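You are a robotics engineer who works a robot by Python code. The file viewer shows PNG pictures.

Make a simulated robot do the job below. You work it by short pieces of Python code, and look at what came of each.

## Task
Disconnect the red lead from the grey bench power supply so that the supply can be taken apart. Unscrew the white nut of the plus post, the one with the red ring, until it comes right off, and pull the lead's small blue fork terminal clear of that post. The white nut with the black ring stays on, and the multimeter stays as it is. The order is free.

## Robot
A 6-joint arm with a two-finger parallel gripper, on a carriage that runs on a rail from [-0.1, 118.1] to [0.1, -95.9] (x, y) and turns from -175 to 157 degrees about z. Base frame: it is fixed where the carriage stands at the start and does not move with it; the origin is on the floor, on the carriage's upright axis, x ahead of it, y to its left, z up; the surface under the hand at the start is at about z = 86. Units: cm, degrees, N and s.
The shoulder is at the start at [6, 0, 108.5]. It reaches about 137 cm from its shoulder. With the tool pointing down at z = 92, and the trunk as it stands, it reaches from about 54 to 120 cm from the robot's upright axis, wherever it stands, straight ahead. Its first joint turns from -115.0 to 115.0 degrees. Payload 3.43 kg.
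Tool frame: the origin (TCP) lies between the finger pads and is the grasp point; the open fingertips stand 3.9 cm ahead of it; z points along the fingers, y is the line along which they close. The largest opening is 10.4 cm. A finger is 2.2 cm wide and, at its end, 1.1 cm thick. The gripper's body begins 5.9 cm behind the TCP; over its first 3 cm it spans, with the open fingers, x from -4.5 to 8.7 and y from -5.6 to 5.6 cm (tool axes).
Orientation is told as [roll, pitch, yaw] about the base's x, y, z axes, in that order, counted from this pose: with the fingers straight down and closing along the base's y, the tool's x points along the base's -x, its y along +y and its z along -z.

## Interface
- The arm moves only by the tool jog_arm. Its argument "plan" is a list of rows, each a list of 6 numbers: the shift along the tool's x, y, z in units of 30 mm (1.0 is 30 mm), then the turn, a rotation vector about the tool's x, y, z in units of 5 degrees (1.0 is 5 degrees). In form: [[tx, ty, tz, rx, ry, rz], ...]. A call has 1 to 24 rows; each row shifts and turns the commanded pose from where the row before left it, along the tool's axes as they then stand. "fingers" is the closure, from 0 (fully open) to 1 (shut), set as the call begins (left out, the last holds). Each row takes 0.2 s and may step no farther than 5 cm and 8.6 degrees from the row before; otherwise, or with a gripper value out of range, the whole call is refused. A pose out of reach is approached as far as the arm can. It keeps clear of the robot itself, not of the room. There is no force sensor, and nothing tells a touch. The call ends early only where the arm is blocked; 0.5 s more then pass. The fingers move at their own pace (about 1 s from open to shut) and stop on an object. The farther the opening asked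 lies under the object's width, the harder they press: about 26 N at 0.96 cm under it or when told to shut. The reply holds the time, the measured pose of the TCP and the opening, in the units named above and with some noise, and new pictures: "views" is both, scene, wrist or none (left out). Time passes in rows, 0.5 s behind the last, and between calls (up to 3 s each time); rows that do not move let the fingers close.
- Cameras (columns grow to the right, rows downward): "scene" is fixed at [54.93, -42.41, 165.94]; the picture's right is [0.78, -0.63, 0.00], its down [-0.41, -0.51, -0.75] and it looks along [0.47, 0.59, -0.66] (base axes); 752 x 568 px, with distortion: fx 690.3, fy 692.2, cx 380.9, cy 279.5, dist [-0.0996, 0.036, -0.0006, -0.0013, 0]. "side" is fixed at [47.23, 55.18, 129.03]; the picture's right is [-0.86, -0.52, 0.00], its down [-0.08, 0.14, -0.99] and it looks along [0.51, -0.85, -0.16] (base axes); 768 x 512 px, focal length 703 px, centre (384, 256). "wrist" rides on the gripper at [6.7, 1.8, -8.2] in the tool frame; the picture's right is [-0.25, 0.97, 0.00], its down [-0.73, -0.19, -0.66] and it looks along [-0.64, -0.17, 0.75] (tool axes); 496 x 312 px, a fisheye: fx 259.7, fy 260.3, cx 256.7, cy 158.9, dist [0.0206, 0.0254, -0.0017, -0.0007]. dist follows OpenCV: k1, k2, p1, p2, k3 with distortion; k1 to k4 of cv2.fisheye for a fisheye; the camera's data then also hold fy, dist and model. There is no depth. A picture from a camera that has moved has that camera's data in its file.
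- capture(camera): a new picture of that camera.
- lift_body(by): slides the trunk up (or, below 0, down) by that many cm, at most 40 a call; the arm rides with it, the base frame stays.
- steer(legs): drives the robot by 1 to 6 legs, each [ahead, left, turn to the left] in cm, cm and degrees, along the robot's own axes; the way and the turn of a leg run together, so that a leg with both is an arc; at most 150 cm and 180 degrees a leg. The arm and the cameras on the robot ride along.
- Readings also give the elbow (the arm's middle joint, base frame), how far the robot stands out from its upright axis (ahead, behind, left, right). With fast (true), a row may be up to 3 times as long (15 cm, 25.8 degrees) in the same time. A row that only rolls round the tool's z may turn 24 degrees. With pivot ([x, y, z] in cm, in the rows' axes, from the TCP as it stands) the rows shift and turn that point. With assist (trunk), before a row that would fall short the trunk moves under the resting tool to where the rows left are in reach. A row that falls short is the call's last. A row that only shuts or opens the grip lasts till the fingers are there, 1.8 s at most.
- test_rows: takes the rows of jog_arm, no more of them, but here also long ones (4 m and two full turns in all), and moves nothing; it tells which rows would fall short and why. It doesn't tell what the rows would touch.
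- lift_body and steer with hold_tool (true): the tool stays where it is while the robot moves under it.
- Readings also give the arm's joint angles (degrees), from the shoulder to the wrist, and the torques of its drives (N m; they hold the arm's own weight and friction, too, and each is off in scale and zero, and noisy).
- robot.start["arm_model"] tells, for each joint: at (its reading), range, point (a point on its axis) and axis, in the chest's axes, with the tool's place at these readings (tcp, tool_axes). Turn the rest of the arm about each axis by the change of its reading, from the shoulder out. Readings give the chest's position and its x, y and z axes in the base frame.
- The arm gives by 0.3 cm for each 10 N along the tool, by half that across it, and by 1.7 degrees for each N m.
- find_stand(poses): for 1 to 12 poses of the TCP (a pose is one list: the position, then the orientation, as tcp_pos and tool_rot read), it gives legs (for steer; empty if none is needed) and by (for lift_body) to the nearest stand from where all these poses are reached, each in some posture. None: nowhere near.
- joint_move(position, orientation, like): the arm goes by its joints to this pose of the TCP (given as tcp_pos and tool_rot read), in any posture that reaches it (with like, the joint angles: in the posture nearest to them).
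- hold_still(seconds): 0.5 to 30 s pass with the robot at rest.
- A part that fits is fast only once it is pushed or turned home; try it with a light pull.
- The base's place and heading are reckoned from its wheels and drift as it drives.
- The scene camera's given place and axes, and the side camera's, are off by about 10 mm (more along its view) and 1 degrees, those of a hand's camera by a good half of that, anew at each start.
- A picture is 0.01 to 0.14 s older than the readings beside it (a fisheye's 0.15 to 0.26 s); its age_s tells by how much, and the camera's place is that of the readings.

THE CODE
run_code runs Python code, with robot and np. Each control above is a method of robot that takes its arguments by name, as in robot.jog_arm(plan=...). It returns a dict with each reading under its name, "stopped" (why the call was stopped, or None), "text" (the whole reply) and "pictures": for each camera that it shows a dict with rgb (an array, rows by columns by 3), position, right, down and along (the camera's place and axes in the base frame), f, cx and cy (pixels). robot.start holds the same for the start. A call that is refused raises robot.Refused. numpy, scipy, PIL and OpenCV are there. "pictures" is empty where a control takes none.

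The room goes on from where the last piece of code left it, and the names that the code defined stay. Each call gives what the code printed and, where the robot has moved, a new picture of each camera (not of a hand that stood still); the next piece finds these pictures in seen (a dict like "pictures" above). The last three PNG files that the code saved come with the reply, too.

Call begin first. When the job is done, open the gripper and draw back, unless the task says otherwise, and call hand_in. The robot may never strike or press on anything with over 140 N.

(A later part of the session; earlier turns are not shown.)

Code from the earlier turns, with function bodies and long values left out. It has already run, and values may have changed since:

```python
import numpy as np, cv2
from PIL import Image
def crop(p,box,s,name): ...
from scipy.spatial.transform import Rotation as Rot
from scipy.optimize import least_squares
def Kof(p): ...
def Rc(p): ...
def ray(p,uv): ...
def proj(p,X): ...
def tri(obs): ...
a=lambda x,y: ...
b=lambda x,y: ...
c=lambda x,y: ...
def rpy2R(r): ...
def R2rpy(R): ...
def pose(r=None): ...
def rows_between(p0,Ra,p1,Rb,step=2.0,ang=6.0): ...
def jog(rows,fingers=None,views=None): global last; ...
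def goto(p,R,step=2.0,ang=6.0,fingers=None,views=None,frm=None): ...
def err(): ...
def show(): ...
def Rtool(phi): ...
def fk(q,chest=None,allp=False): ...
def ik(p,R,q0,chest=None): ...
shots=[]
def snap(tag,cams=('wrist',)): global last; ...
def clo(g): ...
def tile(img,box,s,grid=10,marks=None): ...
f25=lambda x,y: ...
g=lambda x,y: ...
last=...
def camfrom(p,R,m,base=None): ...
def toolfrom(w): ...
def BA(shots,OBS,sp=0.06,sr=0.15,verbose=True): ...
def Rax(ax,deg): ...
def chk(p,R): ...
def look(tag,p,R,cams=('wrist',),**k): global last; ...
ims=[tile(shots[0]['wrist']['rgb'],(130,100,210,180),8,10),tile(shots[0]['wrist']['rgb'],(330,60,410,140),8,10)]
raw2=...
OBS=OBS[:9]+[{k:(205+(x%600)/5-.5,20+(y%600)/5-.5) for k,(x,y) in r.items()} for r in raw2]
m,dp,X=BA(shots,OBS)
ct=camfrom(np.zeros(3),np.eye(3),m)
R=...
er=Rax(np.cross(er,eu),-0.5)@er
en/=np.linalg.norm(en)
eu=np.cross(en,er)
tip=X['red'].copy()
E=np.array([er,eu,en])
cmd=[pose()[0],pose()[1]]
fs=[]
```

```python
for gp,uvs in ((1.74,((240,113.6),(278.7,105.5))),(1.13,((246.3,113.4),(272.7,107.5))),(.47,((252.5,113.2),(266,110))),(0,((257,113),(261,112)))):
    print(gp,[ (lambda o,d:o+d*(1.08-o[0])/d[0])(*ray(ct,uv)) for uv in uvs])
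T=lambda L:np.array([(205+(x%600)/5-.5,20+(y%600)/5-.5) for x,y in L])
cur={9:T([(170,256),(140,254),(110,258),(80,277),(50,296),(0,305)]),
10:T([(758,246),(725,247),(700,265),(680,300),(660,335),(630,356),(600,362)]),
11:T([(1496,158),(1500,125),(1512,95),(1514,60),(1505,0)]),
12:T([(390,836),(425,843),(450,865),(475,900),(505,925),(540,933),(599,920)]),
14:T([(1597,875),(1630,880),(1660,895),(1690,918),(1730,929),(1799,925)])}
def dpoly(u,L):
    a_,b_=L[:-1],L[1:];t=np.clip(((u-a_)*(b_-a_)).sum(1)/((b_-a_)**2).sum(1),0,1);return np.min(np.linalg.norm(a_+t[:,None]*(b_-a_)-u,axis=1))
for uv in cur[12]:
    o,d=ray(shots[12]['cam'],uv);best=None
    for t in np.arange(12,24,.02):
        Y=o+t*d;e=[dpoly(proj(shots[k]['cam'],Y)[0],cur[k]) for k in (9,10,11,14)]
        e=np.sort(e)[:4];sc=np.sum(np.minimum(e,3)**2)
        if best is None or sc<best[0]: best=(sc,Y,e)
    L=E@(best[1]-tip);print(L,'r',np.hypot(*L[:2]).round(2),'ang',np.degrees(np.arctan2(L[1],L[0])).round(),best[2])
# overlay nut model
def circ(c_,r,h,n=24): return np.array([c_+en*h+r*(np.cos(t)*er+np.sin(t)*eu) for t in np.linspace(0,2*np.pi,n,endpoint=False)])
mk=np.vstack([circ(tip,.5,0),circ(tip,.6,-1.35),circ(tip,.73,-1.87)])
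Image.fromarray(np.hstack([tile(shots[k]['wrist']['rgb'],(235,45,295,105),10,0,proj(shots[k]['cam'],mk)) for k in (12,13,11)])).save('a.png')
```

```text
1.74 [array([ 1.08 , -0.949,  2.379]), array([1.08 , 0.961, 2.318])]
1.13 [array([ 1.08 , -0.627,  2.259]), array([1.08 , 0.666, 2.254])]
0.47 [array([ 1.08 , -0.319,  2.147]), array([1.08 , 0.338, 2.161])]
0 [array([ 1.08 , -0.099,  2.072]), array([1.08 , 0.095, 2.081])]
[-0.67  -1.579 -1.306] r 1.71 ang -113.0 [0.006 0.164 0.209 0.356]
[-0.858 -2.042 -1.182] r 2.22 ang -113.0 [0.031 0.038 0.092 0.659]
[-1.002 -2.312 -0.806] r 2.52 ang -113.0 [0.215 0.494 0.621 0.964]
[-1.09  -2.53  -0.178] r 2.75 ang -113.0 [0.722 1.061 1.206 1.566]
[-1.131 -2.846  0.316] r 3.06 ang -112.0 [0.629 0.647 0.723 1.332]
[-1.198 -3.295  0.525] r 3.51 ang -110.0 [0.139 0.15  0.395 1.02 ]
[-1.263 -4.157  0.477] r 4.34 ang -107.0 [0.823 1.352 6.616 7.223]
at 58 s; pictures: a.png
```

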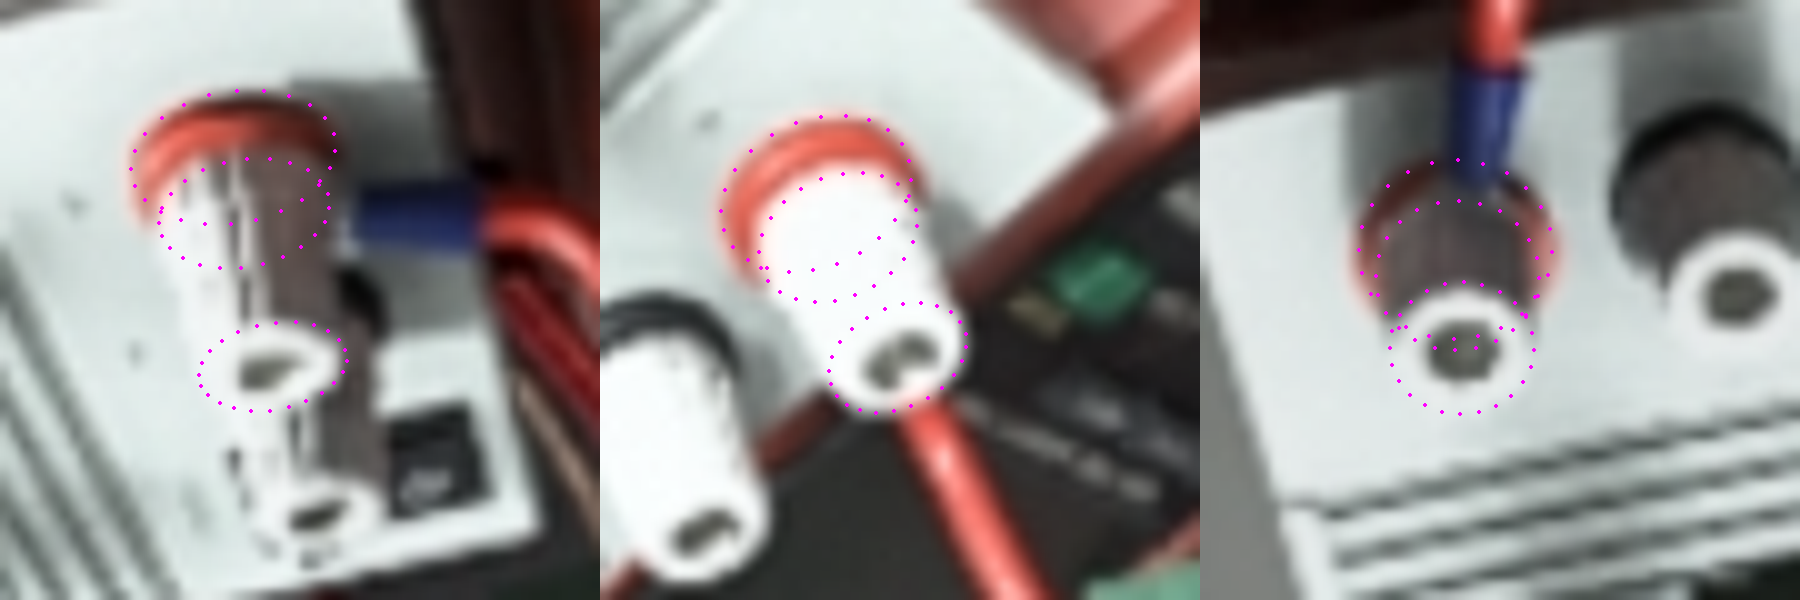

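```python
import time
from scipy import ndimage as ndi
HP=-1.90
def Wd(L): return tip+np.asarray(L,float)@E
def Lc(Xw): return (np.asarray(Xw)-tip)@E.T
res=0.04
gx,gy=np.meshgrid(np.arange(-6.2,2.1,res),np.arange(9.6,-1.7,-res))
GL=np.stack([gx,gy,HP+0*gx],-1).reshape(-1,3);GW=Wd(GL)
def ftz(gap): return float(np.interp(gap,[0,.47,1.13,1.74,2.25,10.4],[2.07,2.15,2.26,2.36,2.48,3.9]))
cyl=[((0,0),.85,0.9),((-1.93,.03),.85,0.1),((-3.8,5.12),.85,-.3),((-.25,5.11),.85,-.3),((-3.8,7.9),.9,-.3),((-.25,7.9),.9,-.3),((-4.32,-.2),.3,-1.5)]
wire=np.array([[-.25,-.6,-1.4],[-.45,-1.1,-1.35],[-.67,-1.58,-1.3],[-.86,-2.04,-1.18],[-1,-2.31,-.8],[-1.09,-2.53,-.18],[-1.13,-2.85,.3],[-1.2,-3.3,.5]])
def occl(cam,tool,gap):
    M=np.zeros((312,496),np.uint8)
    def hull(Pw): 
        uv=proj(cam,Pw);cv2.fillConvexPoly(M,cv2.convexHull(np.round(uv).astype(np.int32)),1)
    for (x,y),r,h in cyl: hull(np.vstack([circ(Wd([x,y,0]),r,h,12),circ(Wd([x,y,0]),r,HP,12)]))
    for a_,b_ in zip(wire[:-1],wire[1:]): hull(np.vstack([circ(Wd(a_),.4,0,8),circ(Wd(b_),.4,0,8)]))
    z=ftz(gap)
    for sg in (-1,1):
        for (za,zb,th) in ((z+.1,z-2,1.35),(z-1.6,z-5,2.0),(z-5,-6,2.4)):
            hull(np.array([tool[0]+tool[1]@np.array([x,sg*y,zz]) for x in (-1.2,1.2) for y in (gap/2-.05,gap/2+th) for zz in (za,zb)]))
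    M[225:]=1;M[:2]=1
    return cv2.dilate(M,np.ones((3,3),np.uint8))
def gray(rgb): return np.log(rgb[...,1].astype(np.float32)*.5+rgb[...,0].astype(np.float32)*.5+25)
def samp(img,uv): return ndi.map_coordinates(img,[uv[:,1],uv[:,0]],order=1,mode='nearest')
def rect(cam,tool,gap):
    uv=proj(cam,GW);v=(samp(occl(cam,tool,gap).astype(np.float32),uv)<.01)&(uv[:,1]>1)
    return samp(gray(cam['rgb']),uv).reshape(gx.shape),v.reshape(gx.shape)
def hp(I,V,s1=1.2,s2=6):
    V=V.astype(np.float32);f=lambda s:cv2.GaussianBlur((I*V).astype(np.float32),(0,0),s)/np.maximum(cv2.GaussianBlur(V,(0,0),s),1e-3)
    return f(s1)-f(s2)
st=[]
for k in (2,3,4,5,6,7,8,9,11,14):
    I,V=rect(shots[k]['cam'],shots[k]['pose2'],2.25);I=I-np.median(I[V&(gy<1.8)&(gy>-1.3)&(gx>-3.5)&(gx<1.7)]);st.append(np.where(V,I,np.nan))
import warnings
with warnings.catch_warnings():
    warnings.simplefilter('ignore');REF=np.nanmedian(st,0)
RV=~np.isnan(REF);REF=np.nan_to_num(REF)
def track(w,gap,init=None,prior=(.3,.25)):
    # returns the tool's pose relative to the panel model (in model/base coordinates)
    p,R=init if init is not None else toolfrom(w)
    x=np.zeros(6)
    def ps(x): return p+x[:3],Rot.from_rotvec(x[3:]).as_matrix()@R
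    G=gray(w['rgb'])
    for s1 in (4,2,1.2):
        t=ps(x);I,V=rect(camfrom(*t,m,w),t,gap);V&=RV
        Ve=cv2.erode(V.astype(np.uint8),np.ones((5,5),np.uint8))>0;Ve[1::2]=False;Ve[:,1::2]=False
        A=hp(REF,V,s1,s1*4)[Ve]
        def f(x):
            I=samp(G,proj(camfrom(*ps(x),m,w),GW)).reshape(gx.shape);B=hp(I,V,s1,s1*4)[Ve]
            k=(A@B)/(B@B)
            return np.r_[(k*B-A)/.03/3,x[:3]/prior[0]/3,x[3:]/np.radians(prior[1])]
        def jac(x):
            f0=f(x);J=[]
            for i in range(6):
                d=np.zeros(6);d[i]=.01 if i<3 else .0007;J.append((f(x+d)-f0)/d[i])
            return np.array(J).T
        so=least_squares(f,x,jac,loss='soft_l1',f_scale=.5,max_nfev=6,x_scale=[1,1,1,.07,.07,.07]);x=so.x
    q=1-np.sum((so.fun[:-6]*.09)**2)/np.sum(A**2)
    return ps(x),q
def nutin(t): return t[1].T@(tip-t[0])   # original nut tip in tool axes
def tp(phi,h,off=0.,corr=(0,0,0)):
    R=Rtool(phi);return tip+en*h+R[:,0]*off+np.asarray(corr)@E,R
bias=E@np.array([0,-.09,-.06]);print(bias)
def meas(tag=''):
    s=snap(tag);t0=time.time();t,q=track(s['wrist'],last['finger_gap']);s['t']=t;s['q']=q
    s['L']=Lc(t[0]+t[1]@np.array([-OFF,0,0]));s['rot']=E@np.degrees(Rot.from_matrix(t[1]@cmd[1].T).as_rotvec())
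    print(tag,'grip point on panel axes',s['L'],'rot err',s['rot'],'q %.2f'%q,'vs readings',E@(t[0]-toolfrom(s['wrist'])[0]),'%.1fs'%(time.time()-t0));return s
OFF=0.
goto(*tp(0,7,0,bias),ang=8);goto(*tp(0,3.4,0,bias),step=.8);jog([[0]*6]*2);show()
s=meas('pre')
I,V=rect(camfrom(*s['t'],m,s['wrist']),s['t'],1.8);I-=np.median(I[V])
Image.fromarray(np.uint8(np.clip(np.hstack([np.where(RV,REF,-3),np.where(V,I,-3)])*130+200,0,255))).resize((832,566)).save('a.png')
cm=camfrom(*s['t'],m,s['wrist'])
Image.fromarray(tile(s['wrist']['rgb'],(200,50,330,170),7,10,proj(cm,mk))).save('b.png')
```

```text
[ 0.09  -0.058 -0.017]
t 62.9 tcp [83.38, -6.27, 99.8] rot [-64.6, -0.6, 96.4] gap 1.84 q [8.3, 44.2, 0.0, 132.5, -15.5, -61.3, -88.4] err [-0.045  0.096  0.12 ] [ 0.194 -0.394  0.264]
pre grip point on panel axes [-0.247  0.022  3.576] rot err [ 0.298 -0.078 -0.033] q 0.83 vs readings [-0.002 -0.031  0.093] 3.0s
at 63 s; pictures: scene, wrist, side, a.png, b.png
```

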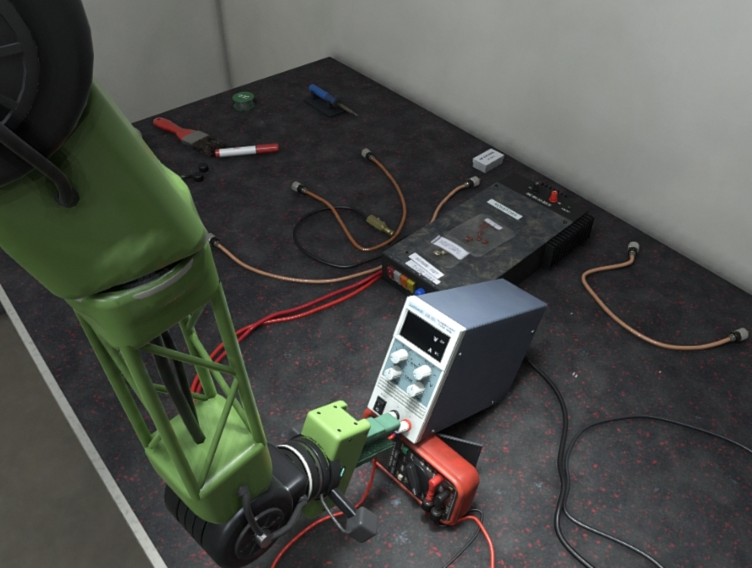

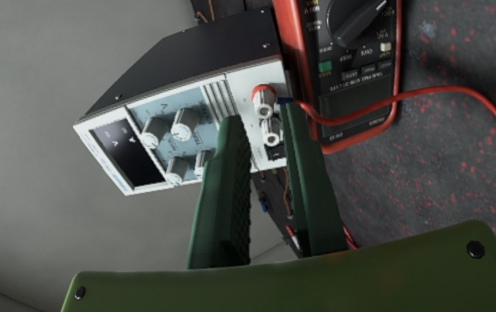

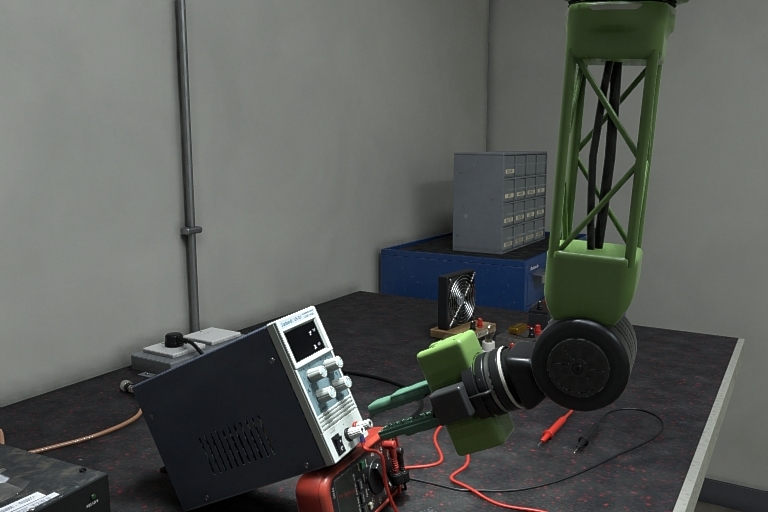

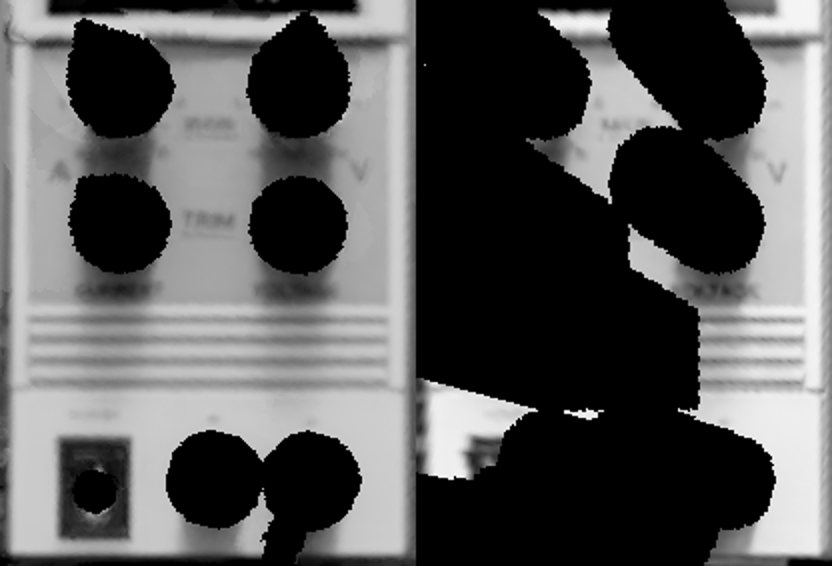

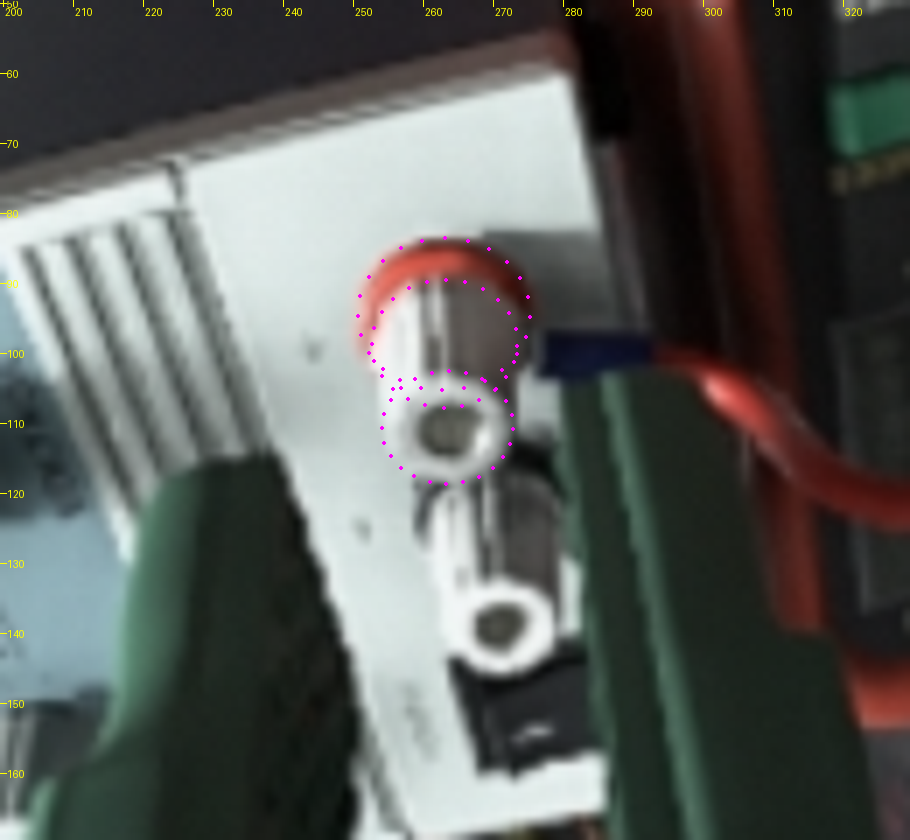

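```python
bias=bias+np.array([.22,-.02,-.12])
OFF=.4
def arc(phi0,phi1,h0,h1,dphi=7.,fingers=None):
    n=int(np.ceil(abs(phi1-phi0)/dphi));rows=[];cur=cmd
    for i in range(1,n+1):
        t=tp(phi0+(phi1-phi0)*i/n,h0+(h1-h0)*i/n,OFF,bias);rows+=rows_between(*cur,*t,5,24);cur=t
    jog(rows,fingers);cmd[0],cmd[1]=cur
goto(*tp(0,3.4,OFF,bias),step=.5);jog([[0]*6]*2);meas('0');ph=0
for nx in (-40,0,40,-40,40,0):
    arc(ph,nx,3.4,3.4);ph=nx;jog([[0]*6]*2);meas(str(nx));print('     reading',Lc(pose()[0]-pose()[1][:,0]*OFF),last['joint torques'])
```

```text
0 grip point on panel axes [-0.059 -0.058  3.437] rot err [ 0.319 -0.048 -0.061] q 0.83 vs readings [ 0.001 -0.008  0.1  ] 3.0s
-40 grip point on panel axes [-0.019  0.034  3.488] rot err [-0.209 -0.155  0.174] q 0.92 vs readings [-0.013 -0.035  0.104] 1.8s
     reading [ 0.108 -0.053  3.287] [-0.04, -60.81, -0.87, -3.03, 0.08, -0.62, 0.3]
0 grip point on panel axes [-0.008 -0.093  3.465] rot err [ 0.249 -0.363  0.196] q 0.84 vs readings [-0.114  0.093  0.083] 2.8s
     reading [ 0.17  -0.079  3.338] [0.42, -61.07, -0.56, -3.7, 0.0, -0.67, 0.21]
40 grip point on panel axes [-0.045 -0.023  3.439] rot err [ 0.499 -0.913  0.24 ] q 0.88 vs readings [0.039 0.007 0.159] 2.5s
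     reading [0.037 0.069 3.37 ] [0.54, -60.77, -0.1, -4.47, 0.12, -0.69, 0.25]
-40 grip point on panel axes [0.055 0.053 3.524] rot err [-0.428 -0.013  0.178] q 0.92 vs readings [ 0.014 -0.067  0.19 ] 2.0s
     reading [ 0.092 -0.01   3.36 ] [0.1, -60.42, 0.12, -3.81, 0.1, -0.56, 0.16]
40 grip point on panel axes [ 0.015 -0.01   3.45 ] rot err [ 0.588 -0.974  0.281] q 0.88 vs readings [-0.092  0.025  0.121] 2.4s
     reading [0.272 0.115 3.252] [0.09, -60.68, -1.48, -3.58, 0.2, -0.78, 0.14]
0 grip point on panel axes [ 0.029 -0.014  3.401] rot err [ 0.354 -0.343  0.141] q 0.83 vs readings [-0.003 -0.064  0.099] 2.8s
     reading [0.152 0.079 3.289] [0.4, -61.29, -1.02, -4.38, 0.18, -0.82, 0.14]
at 79 s; pictures: scene, wrist, side
```

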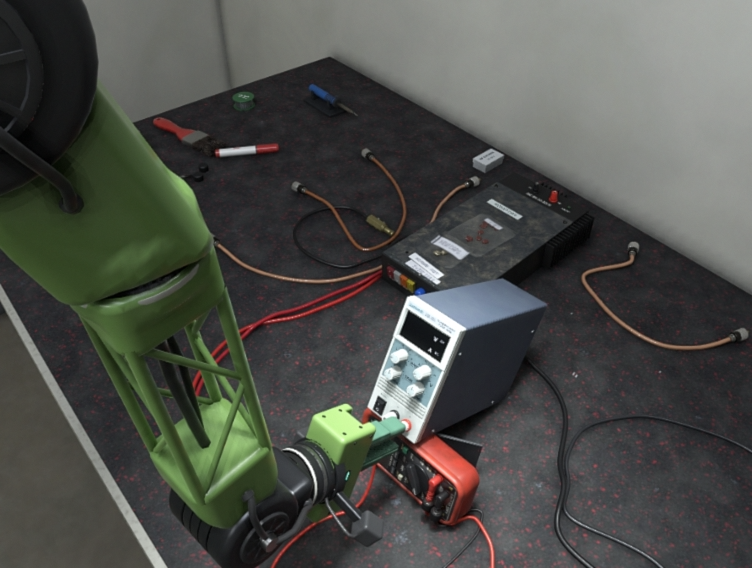

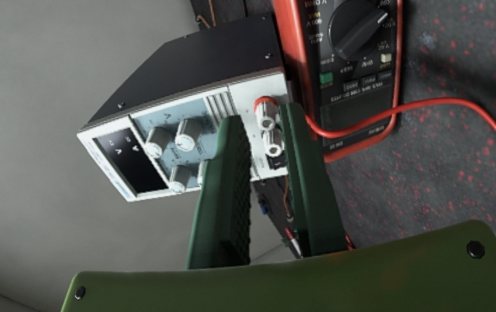

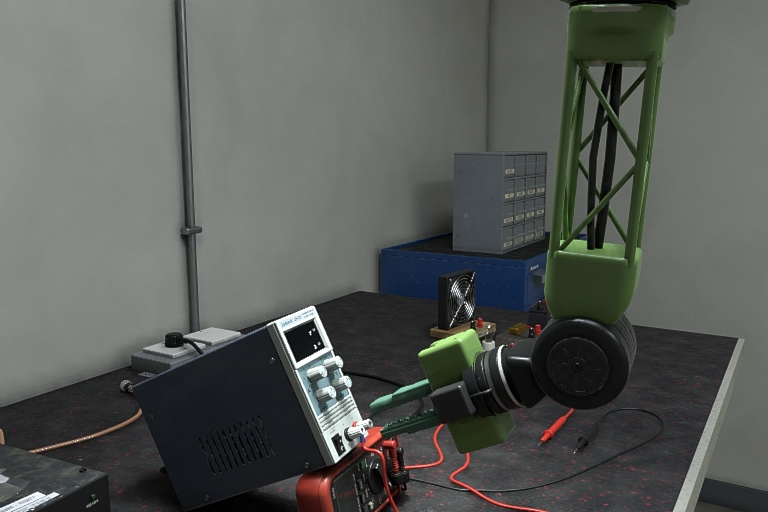

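```python
bias=bias+np.array([0,0,-.04])
ref_fixed={k:robot.capture(camera=k)['pictures'][k] for k in ('scene','side')}
goto(*tp(0,1.5,OFF,bias),step=.4);jog([[0]*6]*2);s1=meas('in0')
arc(0,-32,1.5,1.5,5);jog([[0]*6]*2);s2=meas('in-32');show()
def wt(s,box=(215,75,315,175),sc=6,mm=None): 
    return tile(s['wrist']['rgb'],box,sc,10,None if mm is None else proj(camfrom(*s['t'],m,s['wrist']),mm))
def fixed_tiles():
    A=robot.capture(camera='scene')['pictures']['scene']['rgb'];B=robot.capture(camera='side')['pictures']['side']['rgb']
    return [tile(A,(360,385,440,465),7.5,10),tile(B,(325,392,405,472),7.5,10)]
Image.fromarray(np.vstack([np.hstack([wt(s1,mm=mk[:24]),wt(s2,mm=mk[:24])]),np.hstack(fixed_tiles())])).save('a.png')
```

```text
in0 grip point on panel axes [0.011 0.043 1.437] rot err [ 0.293 -0.283  0.031] q 0.80 vs readings [-0.003  0.079 -0.047] 2.5s
in-32 grip point on panel axes [0.074 0.098 1.842] rot err [-2.218 -1.358  0.484] q 0.72 vs readings [-0.014  0.055  0.424] 2.0s
t 83.6 tcp [85.07, -6.61, 98.64] rot [-60.5, -28.7, 81.2] gap 1.84 q [8.3, 45.6, 0.0, 130.1, -15.3, -60.2, -56.5] err [-0.162  0.12   0.061] [-0.067 -0.118 -0.106]
at 84 s; pictures: scene, wrist, side, a.png
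```

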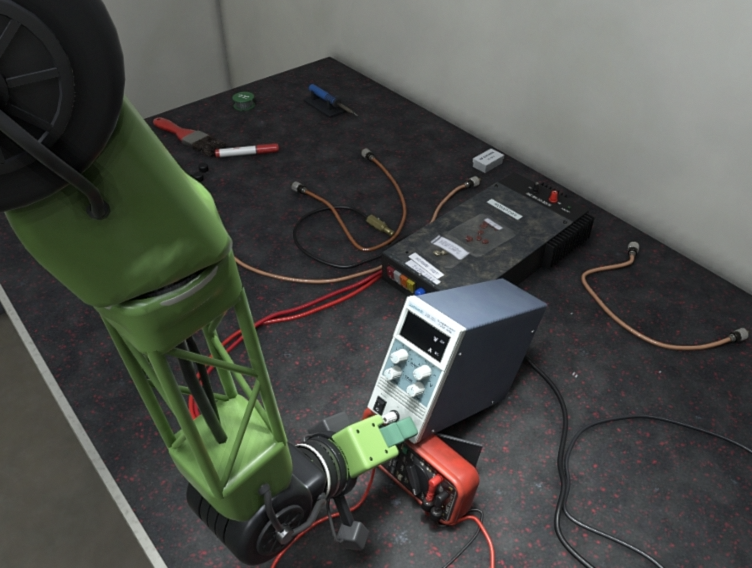

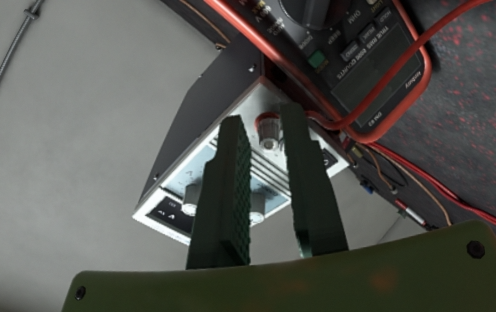

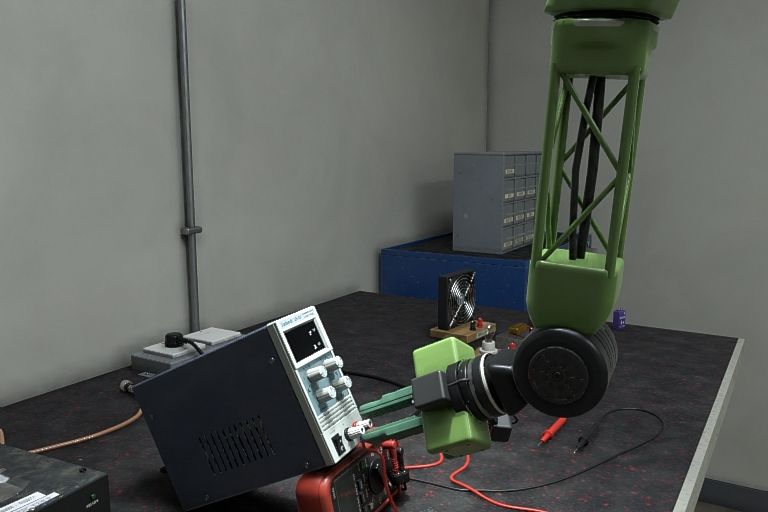

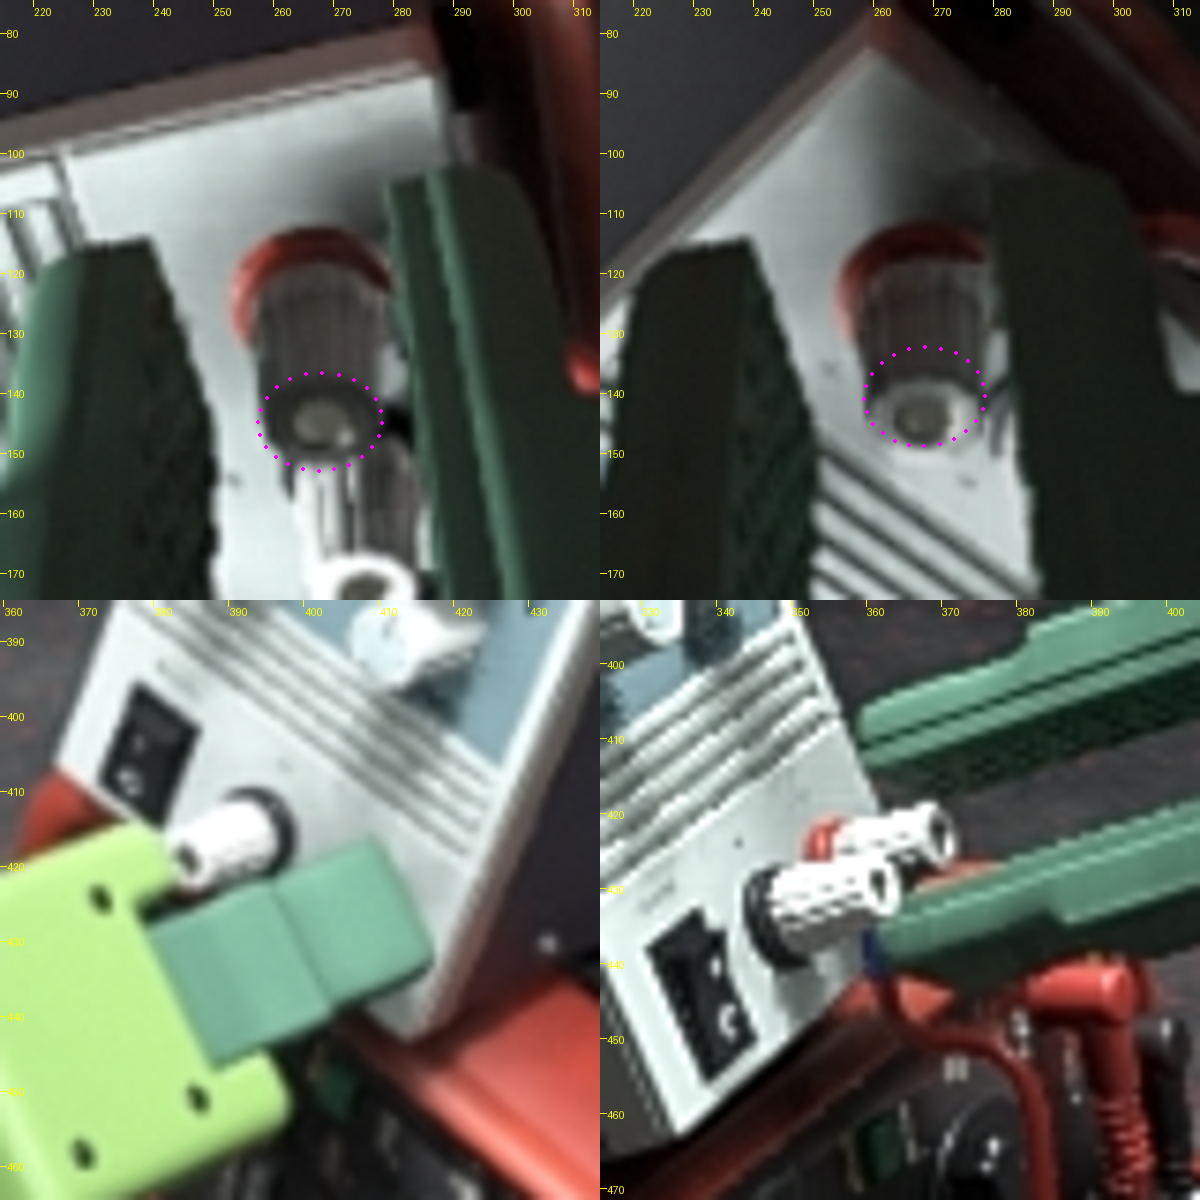

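```python
print(proj(ct,[[-.4,0,1.5],[-.4,.1,1.5],[-.3,0,1.5],[-.4,0,1.4]]))
def shift(a,b,box):
    A=cv2.cvtColor(a,cv2.COLOR_RGB2GRAY).astype(np.float32);B=cv2.cvtColor(b,cv2.COLOR_RGB2GRAY).astype(np.float32)
    x0,y0,x1,y1=box;Wm=np.array([[1,0,x0],[0,1,y0]],np.float32)
    try: cc,Wm=cv2.findTransformECC(A[y0:y1,x0:x1],B,Wm,cv2.MOTION_TRANSLATION,(3,50,1e-4),None,3)
    except Exception as e: return np.array([9,9.])
    return np.array([Wm[0,2]-x0,Wm[1,2]-y0])
def moved():
    A=robot.capture(camera='scene')['pictures']['scene']['rgb'];B=robot.capture(camera='side')['pictures']['side']['rgb']
    r=np.r_[shift(ref_fixed['scene']['rgb'],A,(398,292,470,365)),shift(ref_fixed['side']['rgb'],B,(265,302,335,375)),shift(ref_fixed['side']['rgb'],B,(315,425,345,470)),shift(ref_fixed['scene']['rgb'],A,(440,460,485,525))]
    return r
print('moved',moved())
tq=lambda:np.array(last['joint torques'])
print(tq())
jog([[0]*6]*4,fingers=clo(.35));show();print(tq(),'moved',moved());s1=snap('g')
arc(-32,-10,1.5,1.5,3);show();print(tq(),'moved',moved());s2=snap('g')
Image.fromarray(np.vstack([np.hstack([wt(s1),wt(s2)]),np.hstack(fixed_tiles())])).save('a.png')
```

```text
[[266.779 144.088]
 [268.788 143.674]
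 [266.3   142.509]
 [266.845 145.375]]
moved [ 0.011  0.027  0.01   0.014 -0.051  0.02  -0.017 -0.001]
[  0.64 -62.93  -1.88  -4.11   0.09  -0.75   0.17]
t 85.0 tcp [85.08, -6.6, 98.59] rot [-60.1, -28.8, 81.1] gap 1.13 q [8.3, 45.6, 0.0, 130.1, -15.3, -60.0, -56.5] err [-0.152  0.13   0.011] [-0.419 -0.091  0.024]
[ -0.12 -65.33  -0.86  -5.64   0.16  -1.38   0.15] moved [ 0.576  0.137  0.168 -0.311  0.41  -0.506  0.016 -0.006]
t 86.9 tcp [85.25, -6.72, 98.84] rot [-64.0, -9.2, 92.0] gap 1.13 q [8.4, 45.5, 0.0, 130.0, -15.5, -59.9, -78.5] err [-0.049  0.058  0.132] [-0.078 -0.178 -0.088]
[ -0.91 -64.48  -1.23  -4.22   0.19  -1.33   0.52] moved [ 0.471  0.208  0.258 -0.218  0.438 -0.387  0.03   0.019]
at 87 s; pictures: scene, wrist, side, a.png
```

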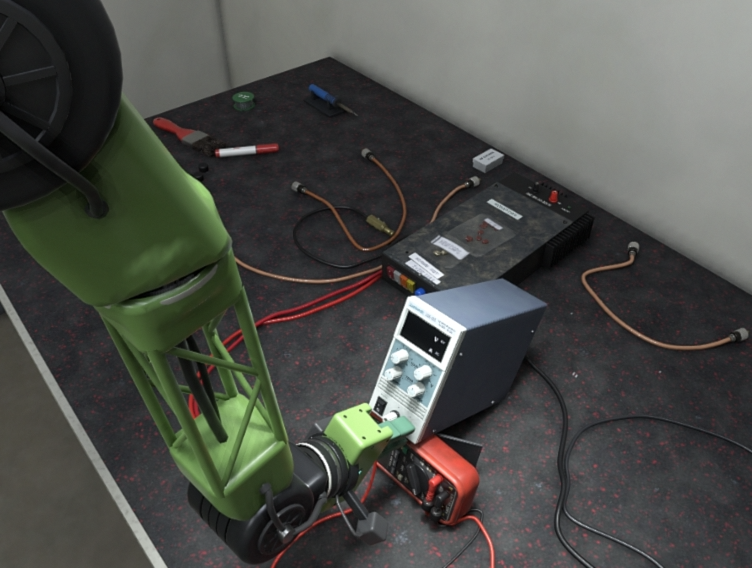

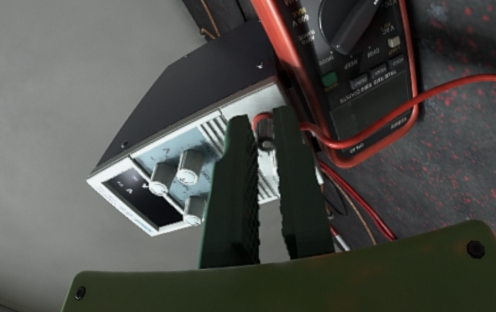

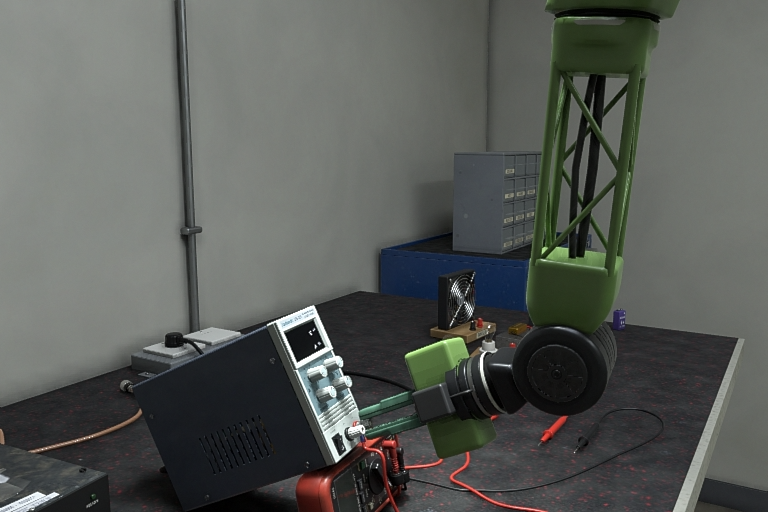

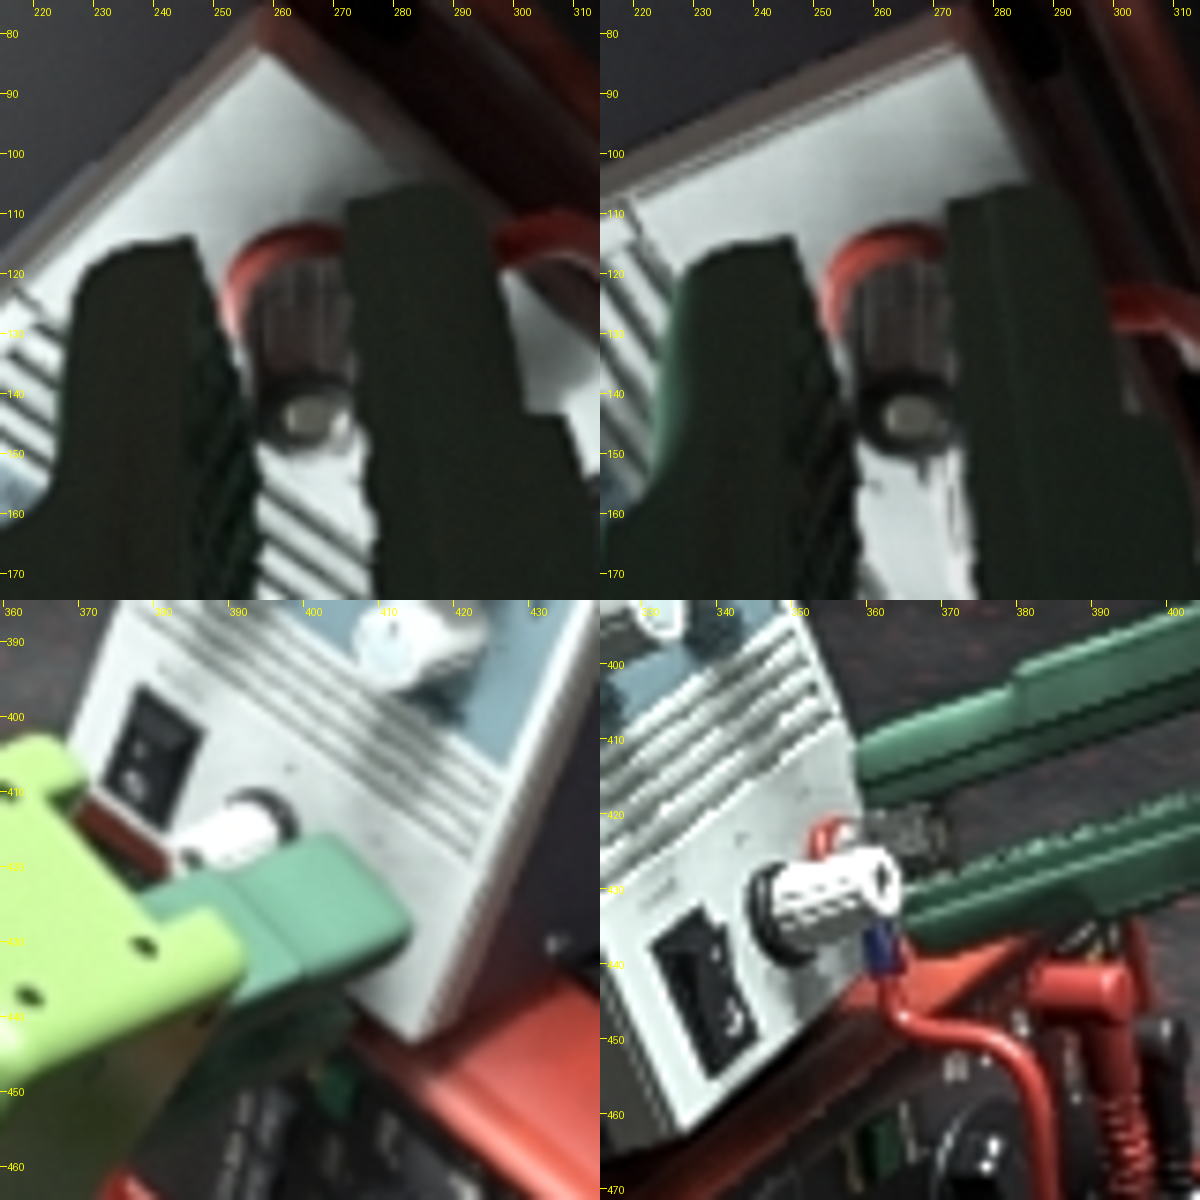

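```python
arc(-10,12,1.5,1.505,4);print(tq(),'moved',moved());s1=snap('g')
arc(12,36,1.505,1.51,4);show();print(tq(),'moved',moved());s2=snap('g');ft=fixed_tiles()
jog([[0]*6]*3,fingers=clo(1.7));show();print(tq(),'moved',moved());s3=snap('g')
arc(36,0,1.51,1.51,7);jog([[0]*6]);s4=snap('g');print(tq(),'moved',moved())
Image.fromarray(np.vstack([np.hstack([wt(s1),wt(s2),ft[1]]),np.hstack([wt(s3),wt(s4),fixed_tiles()[1]])])).save('a.png')
```

```text
[  0.56 -61.61  -0.5   -4.95   0.13  -0.87   0.34] moved [ 0.473  0.29   0.335 -0.199  0.532 -0.385  0.025 -0.029]
t 90.0 tcp [85.32, -6.63, 98.97] rot [-59.4, 32.0, 113.7] gap 1.13 q [8.3, 45.2, 0.0, 129.9, -15.2, -59.7, -124.6] err [-0.094  0.066 -0.017] [ 0.043 -0.024 -0.212]
[  0.91 -64.54  -0.63  -5.65   0.27  -1.36   0.36] moved [ 0.585  0.374  0.441 -0.263  0.675 -0.487  0.004  0.026]
t 91.3 tcp [85.33, -6.55, 99.21] rot [-59.4, 32.0, 113.7] gap 1.65 q [8.3, 45.2, 0.0, 129.9, -15.3, -59.6, -124.5] err [-0.084  0.146  0.223] [ 0.043 -0.024 -0.212]
[ -0.32 -61.61  -2.04  -4.73   0.09  -0.76   0.08] moved [ 0.594  0.398  0.464 -0.25   0.721 -0.449 -0.02   0.029]
[  0.63 -62.17  -1.41  -3.31   0.03  -0.72   0.23] moved [ 0.588  0.418  0.495 -0.226  0.715 -0.426 -0.024  0.022]
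at 93 s; pictures: scene, wrist, side, a.png
```

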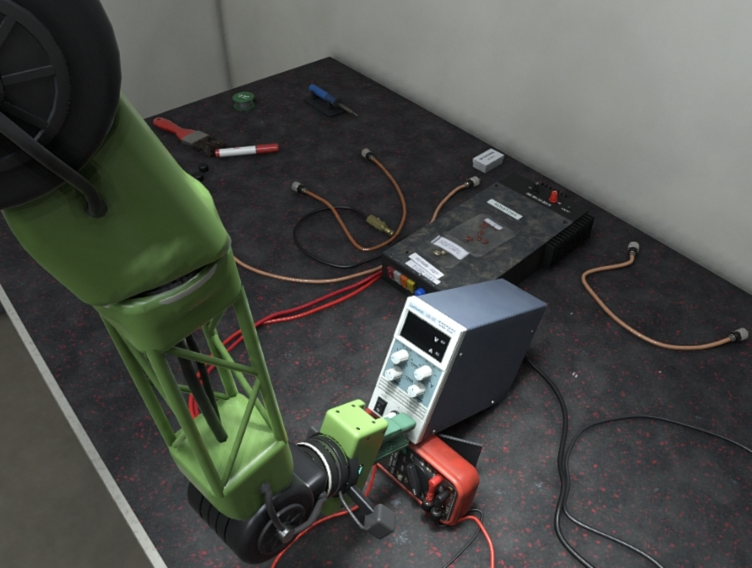

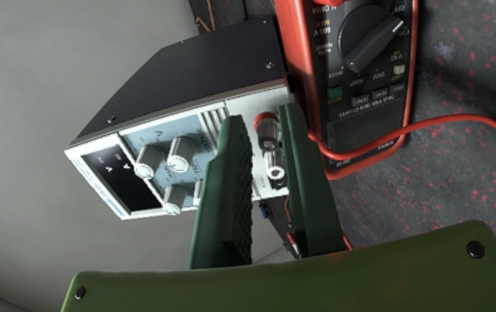

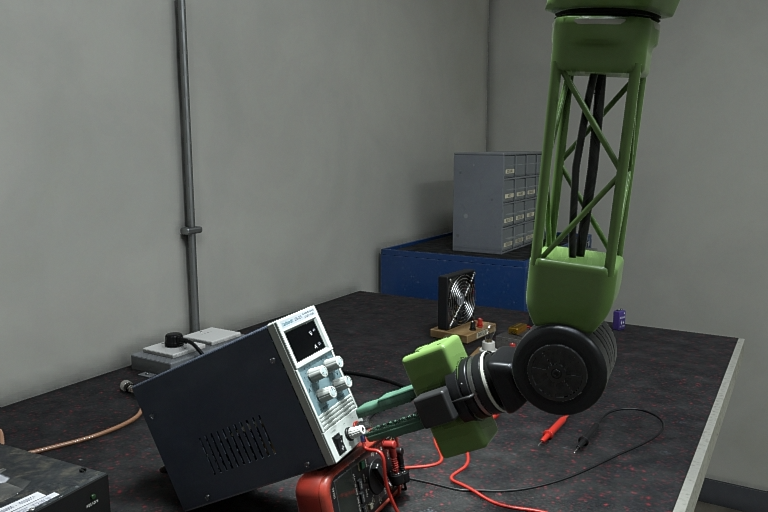

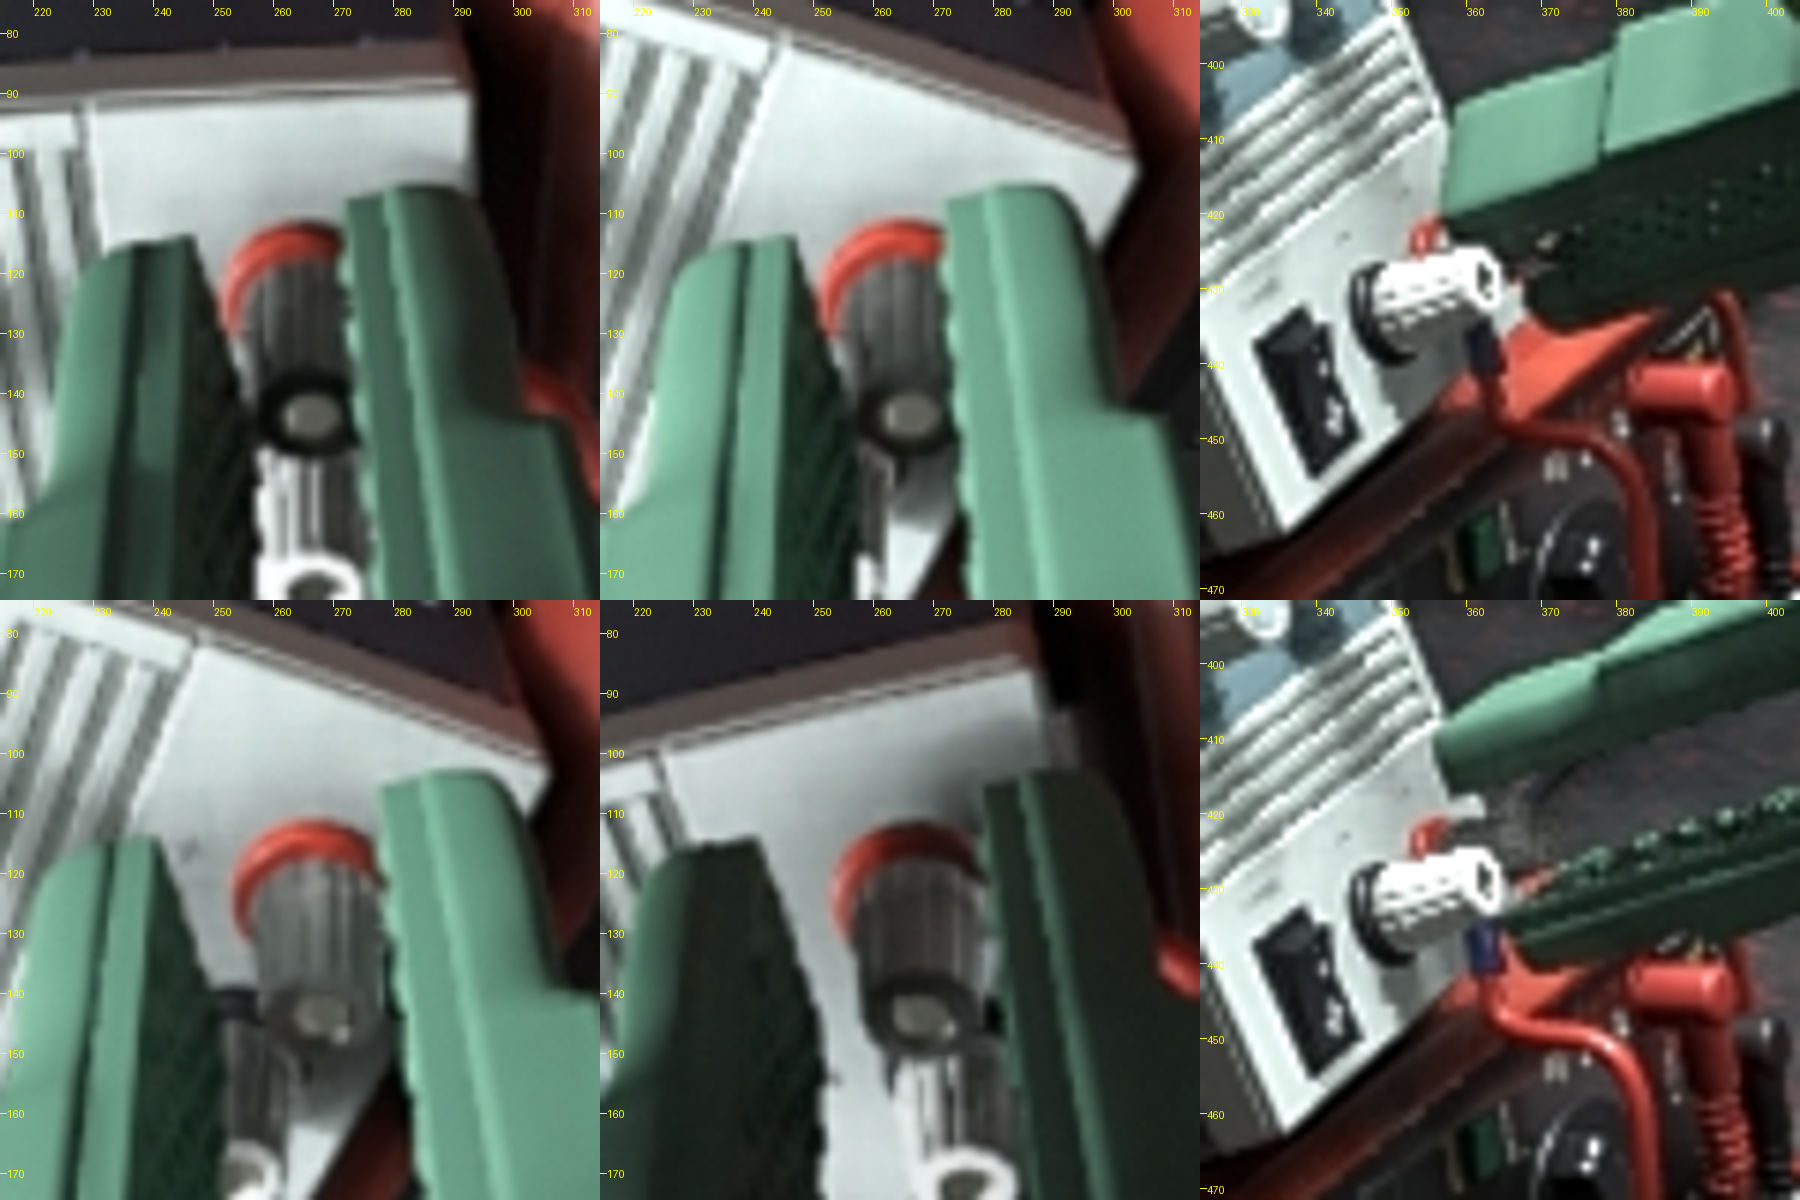

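```python
bias=bias+np.array([0.0,-.08,0])
ph=0;H=1.51;total=68;PITCH=0.08
def ringpos(s):
    im=s['wrist']['rgb'].astype(np.float32);red=np.clip(im[...,0]-(im[...,1]+im[...,2])/2,0,None)/(im[...,0]+20)
    return red
RT=ringpos(s1)[106:132,248:270].copy()   # ring as seen when gripped
def ring(s):
    A=ringpos(s)[96:142,238:280];c_=cv2.matchTemplate(A,RT,cv2.TM_CCOEFF_NORMED);y,x=np.unravel_index(c_.argmax(),c_.shape)
    sub=lambda a,b,c:0.5*(a-c)/(a-2*b+c)
    try: return np.array([x-10+sub(c_[y,x-1],c_[y,x],c_[y,x+1]),y-10+sub(c_[y-1,x],c_[y,x],c_[y+1,x])]).round(1)
    except Exception: return np.array([99,99.])
print([ring(s) for s in (s1,s2,s3,s4)])
def stroke(a0=-40,a1=40,sq=.45):
    global ph,H,total
    mv0=moved()
    arc(ph,a0,H,H,10);jog([[0]*6]);sa=snap('o');t0=tq()
    jog([[0]*6]*3,fingers=clo(sq));sb=snap('c');t1=tq();gp=last['finger_gap']
    dh=PITCH*(a1-a0)/360
    arc(a0,a1,H,H+dh,6);H+=dh;ph=a1;total+=a1-a0;sc=snap('e');t2=tq();gp2=last['finger_gap']
    jog([[0]*6]*3,fingers=clo(1.7));sd=snap('r');t3=tq();mv=moved()
    print(total,'H %.2f'%H,'ring',ring(sa),ring(sb),ring(sc),ring(sd),'gap',gp,gp2,'tq6',t0[5],t1[5],t2[5],t3[5],'mv',mv.round(1))
    if np.abs(mv-mv0)[[0,1,2,3,6,7]].max()>1.0: raise RuntimeError('supply moved')
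    return sa,sb,sc,sd
out=[stroke() for i in range(4)]
Image.fromarray(np.vstack([np.hstack([wt(o[1],(235,100,295,165),7) for o in out]),np.hstack([wt(o[3],(235,100,295,165),7) for o in out])])).save('a.png')
```

```text
[array([-0., -0.]), array([-0.2, -0.4]), array([ 2.1, -0.6]), array([ 1.9, -0.1])]
148 H 1.53 ring [ 3.9 -1.7] [ 0.2 -1. ] [-0.1 -1.8] [ 0.2 -1.2] gap 1.12 1.04 tq6 -0.49 -0.82 -1.31 -0.66 mv [ 1.2  0.8  1.  -0.5  1.5 -0.9  0.  -0. ]
228 H 1.55 ring [ 0.  -3.2] [ 0.2 -2.7] [-0.2 -2.1] [ 1.  -1.6] gap 1.16 1.03 tq6 -0.74 -0.41 -1.42 -0.63 mv [ 1.   0.8  0.9 -0.4  1.4 -0.8 -0.   0. ]
308 H 1.56 ring [-0.3 -2.3] [ 0.1 -2.1] [-0.6 -1. ] [ 1.  -0.9] gap 1.13 1.04 tq6 -0.68 -0.55 -1.16 -0.77 mv [ 0.9  0.9  1.1 -0.4  1.5 -0.8 -0.   0.1]
388 H 1.58 ring [ 0.  -2.9] [ 0.1 -2.2] [-0.5 -1.9] [ 0.8 -2. ] gap 1.18 1.18 tq6 -0.54 -0.64 -1.57 -0.65 mv [ 1.   1.   1.3 -0.4  1.8 -0.9 -0.1  0.1]
at 123 s; pictures: scene, wrist, side, a.png
```

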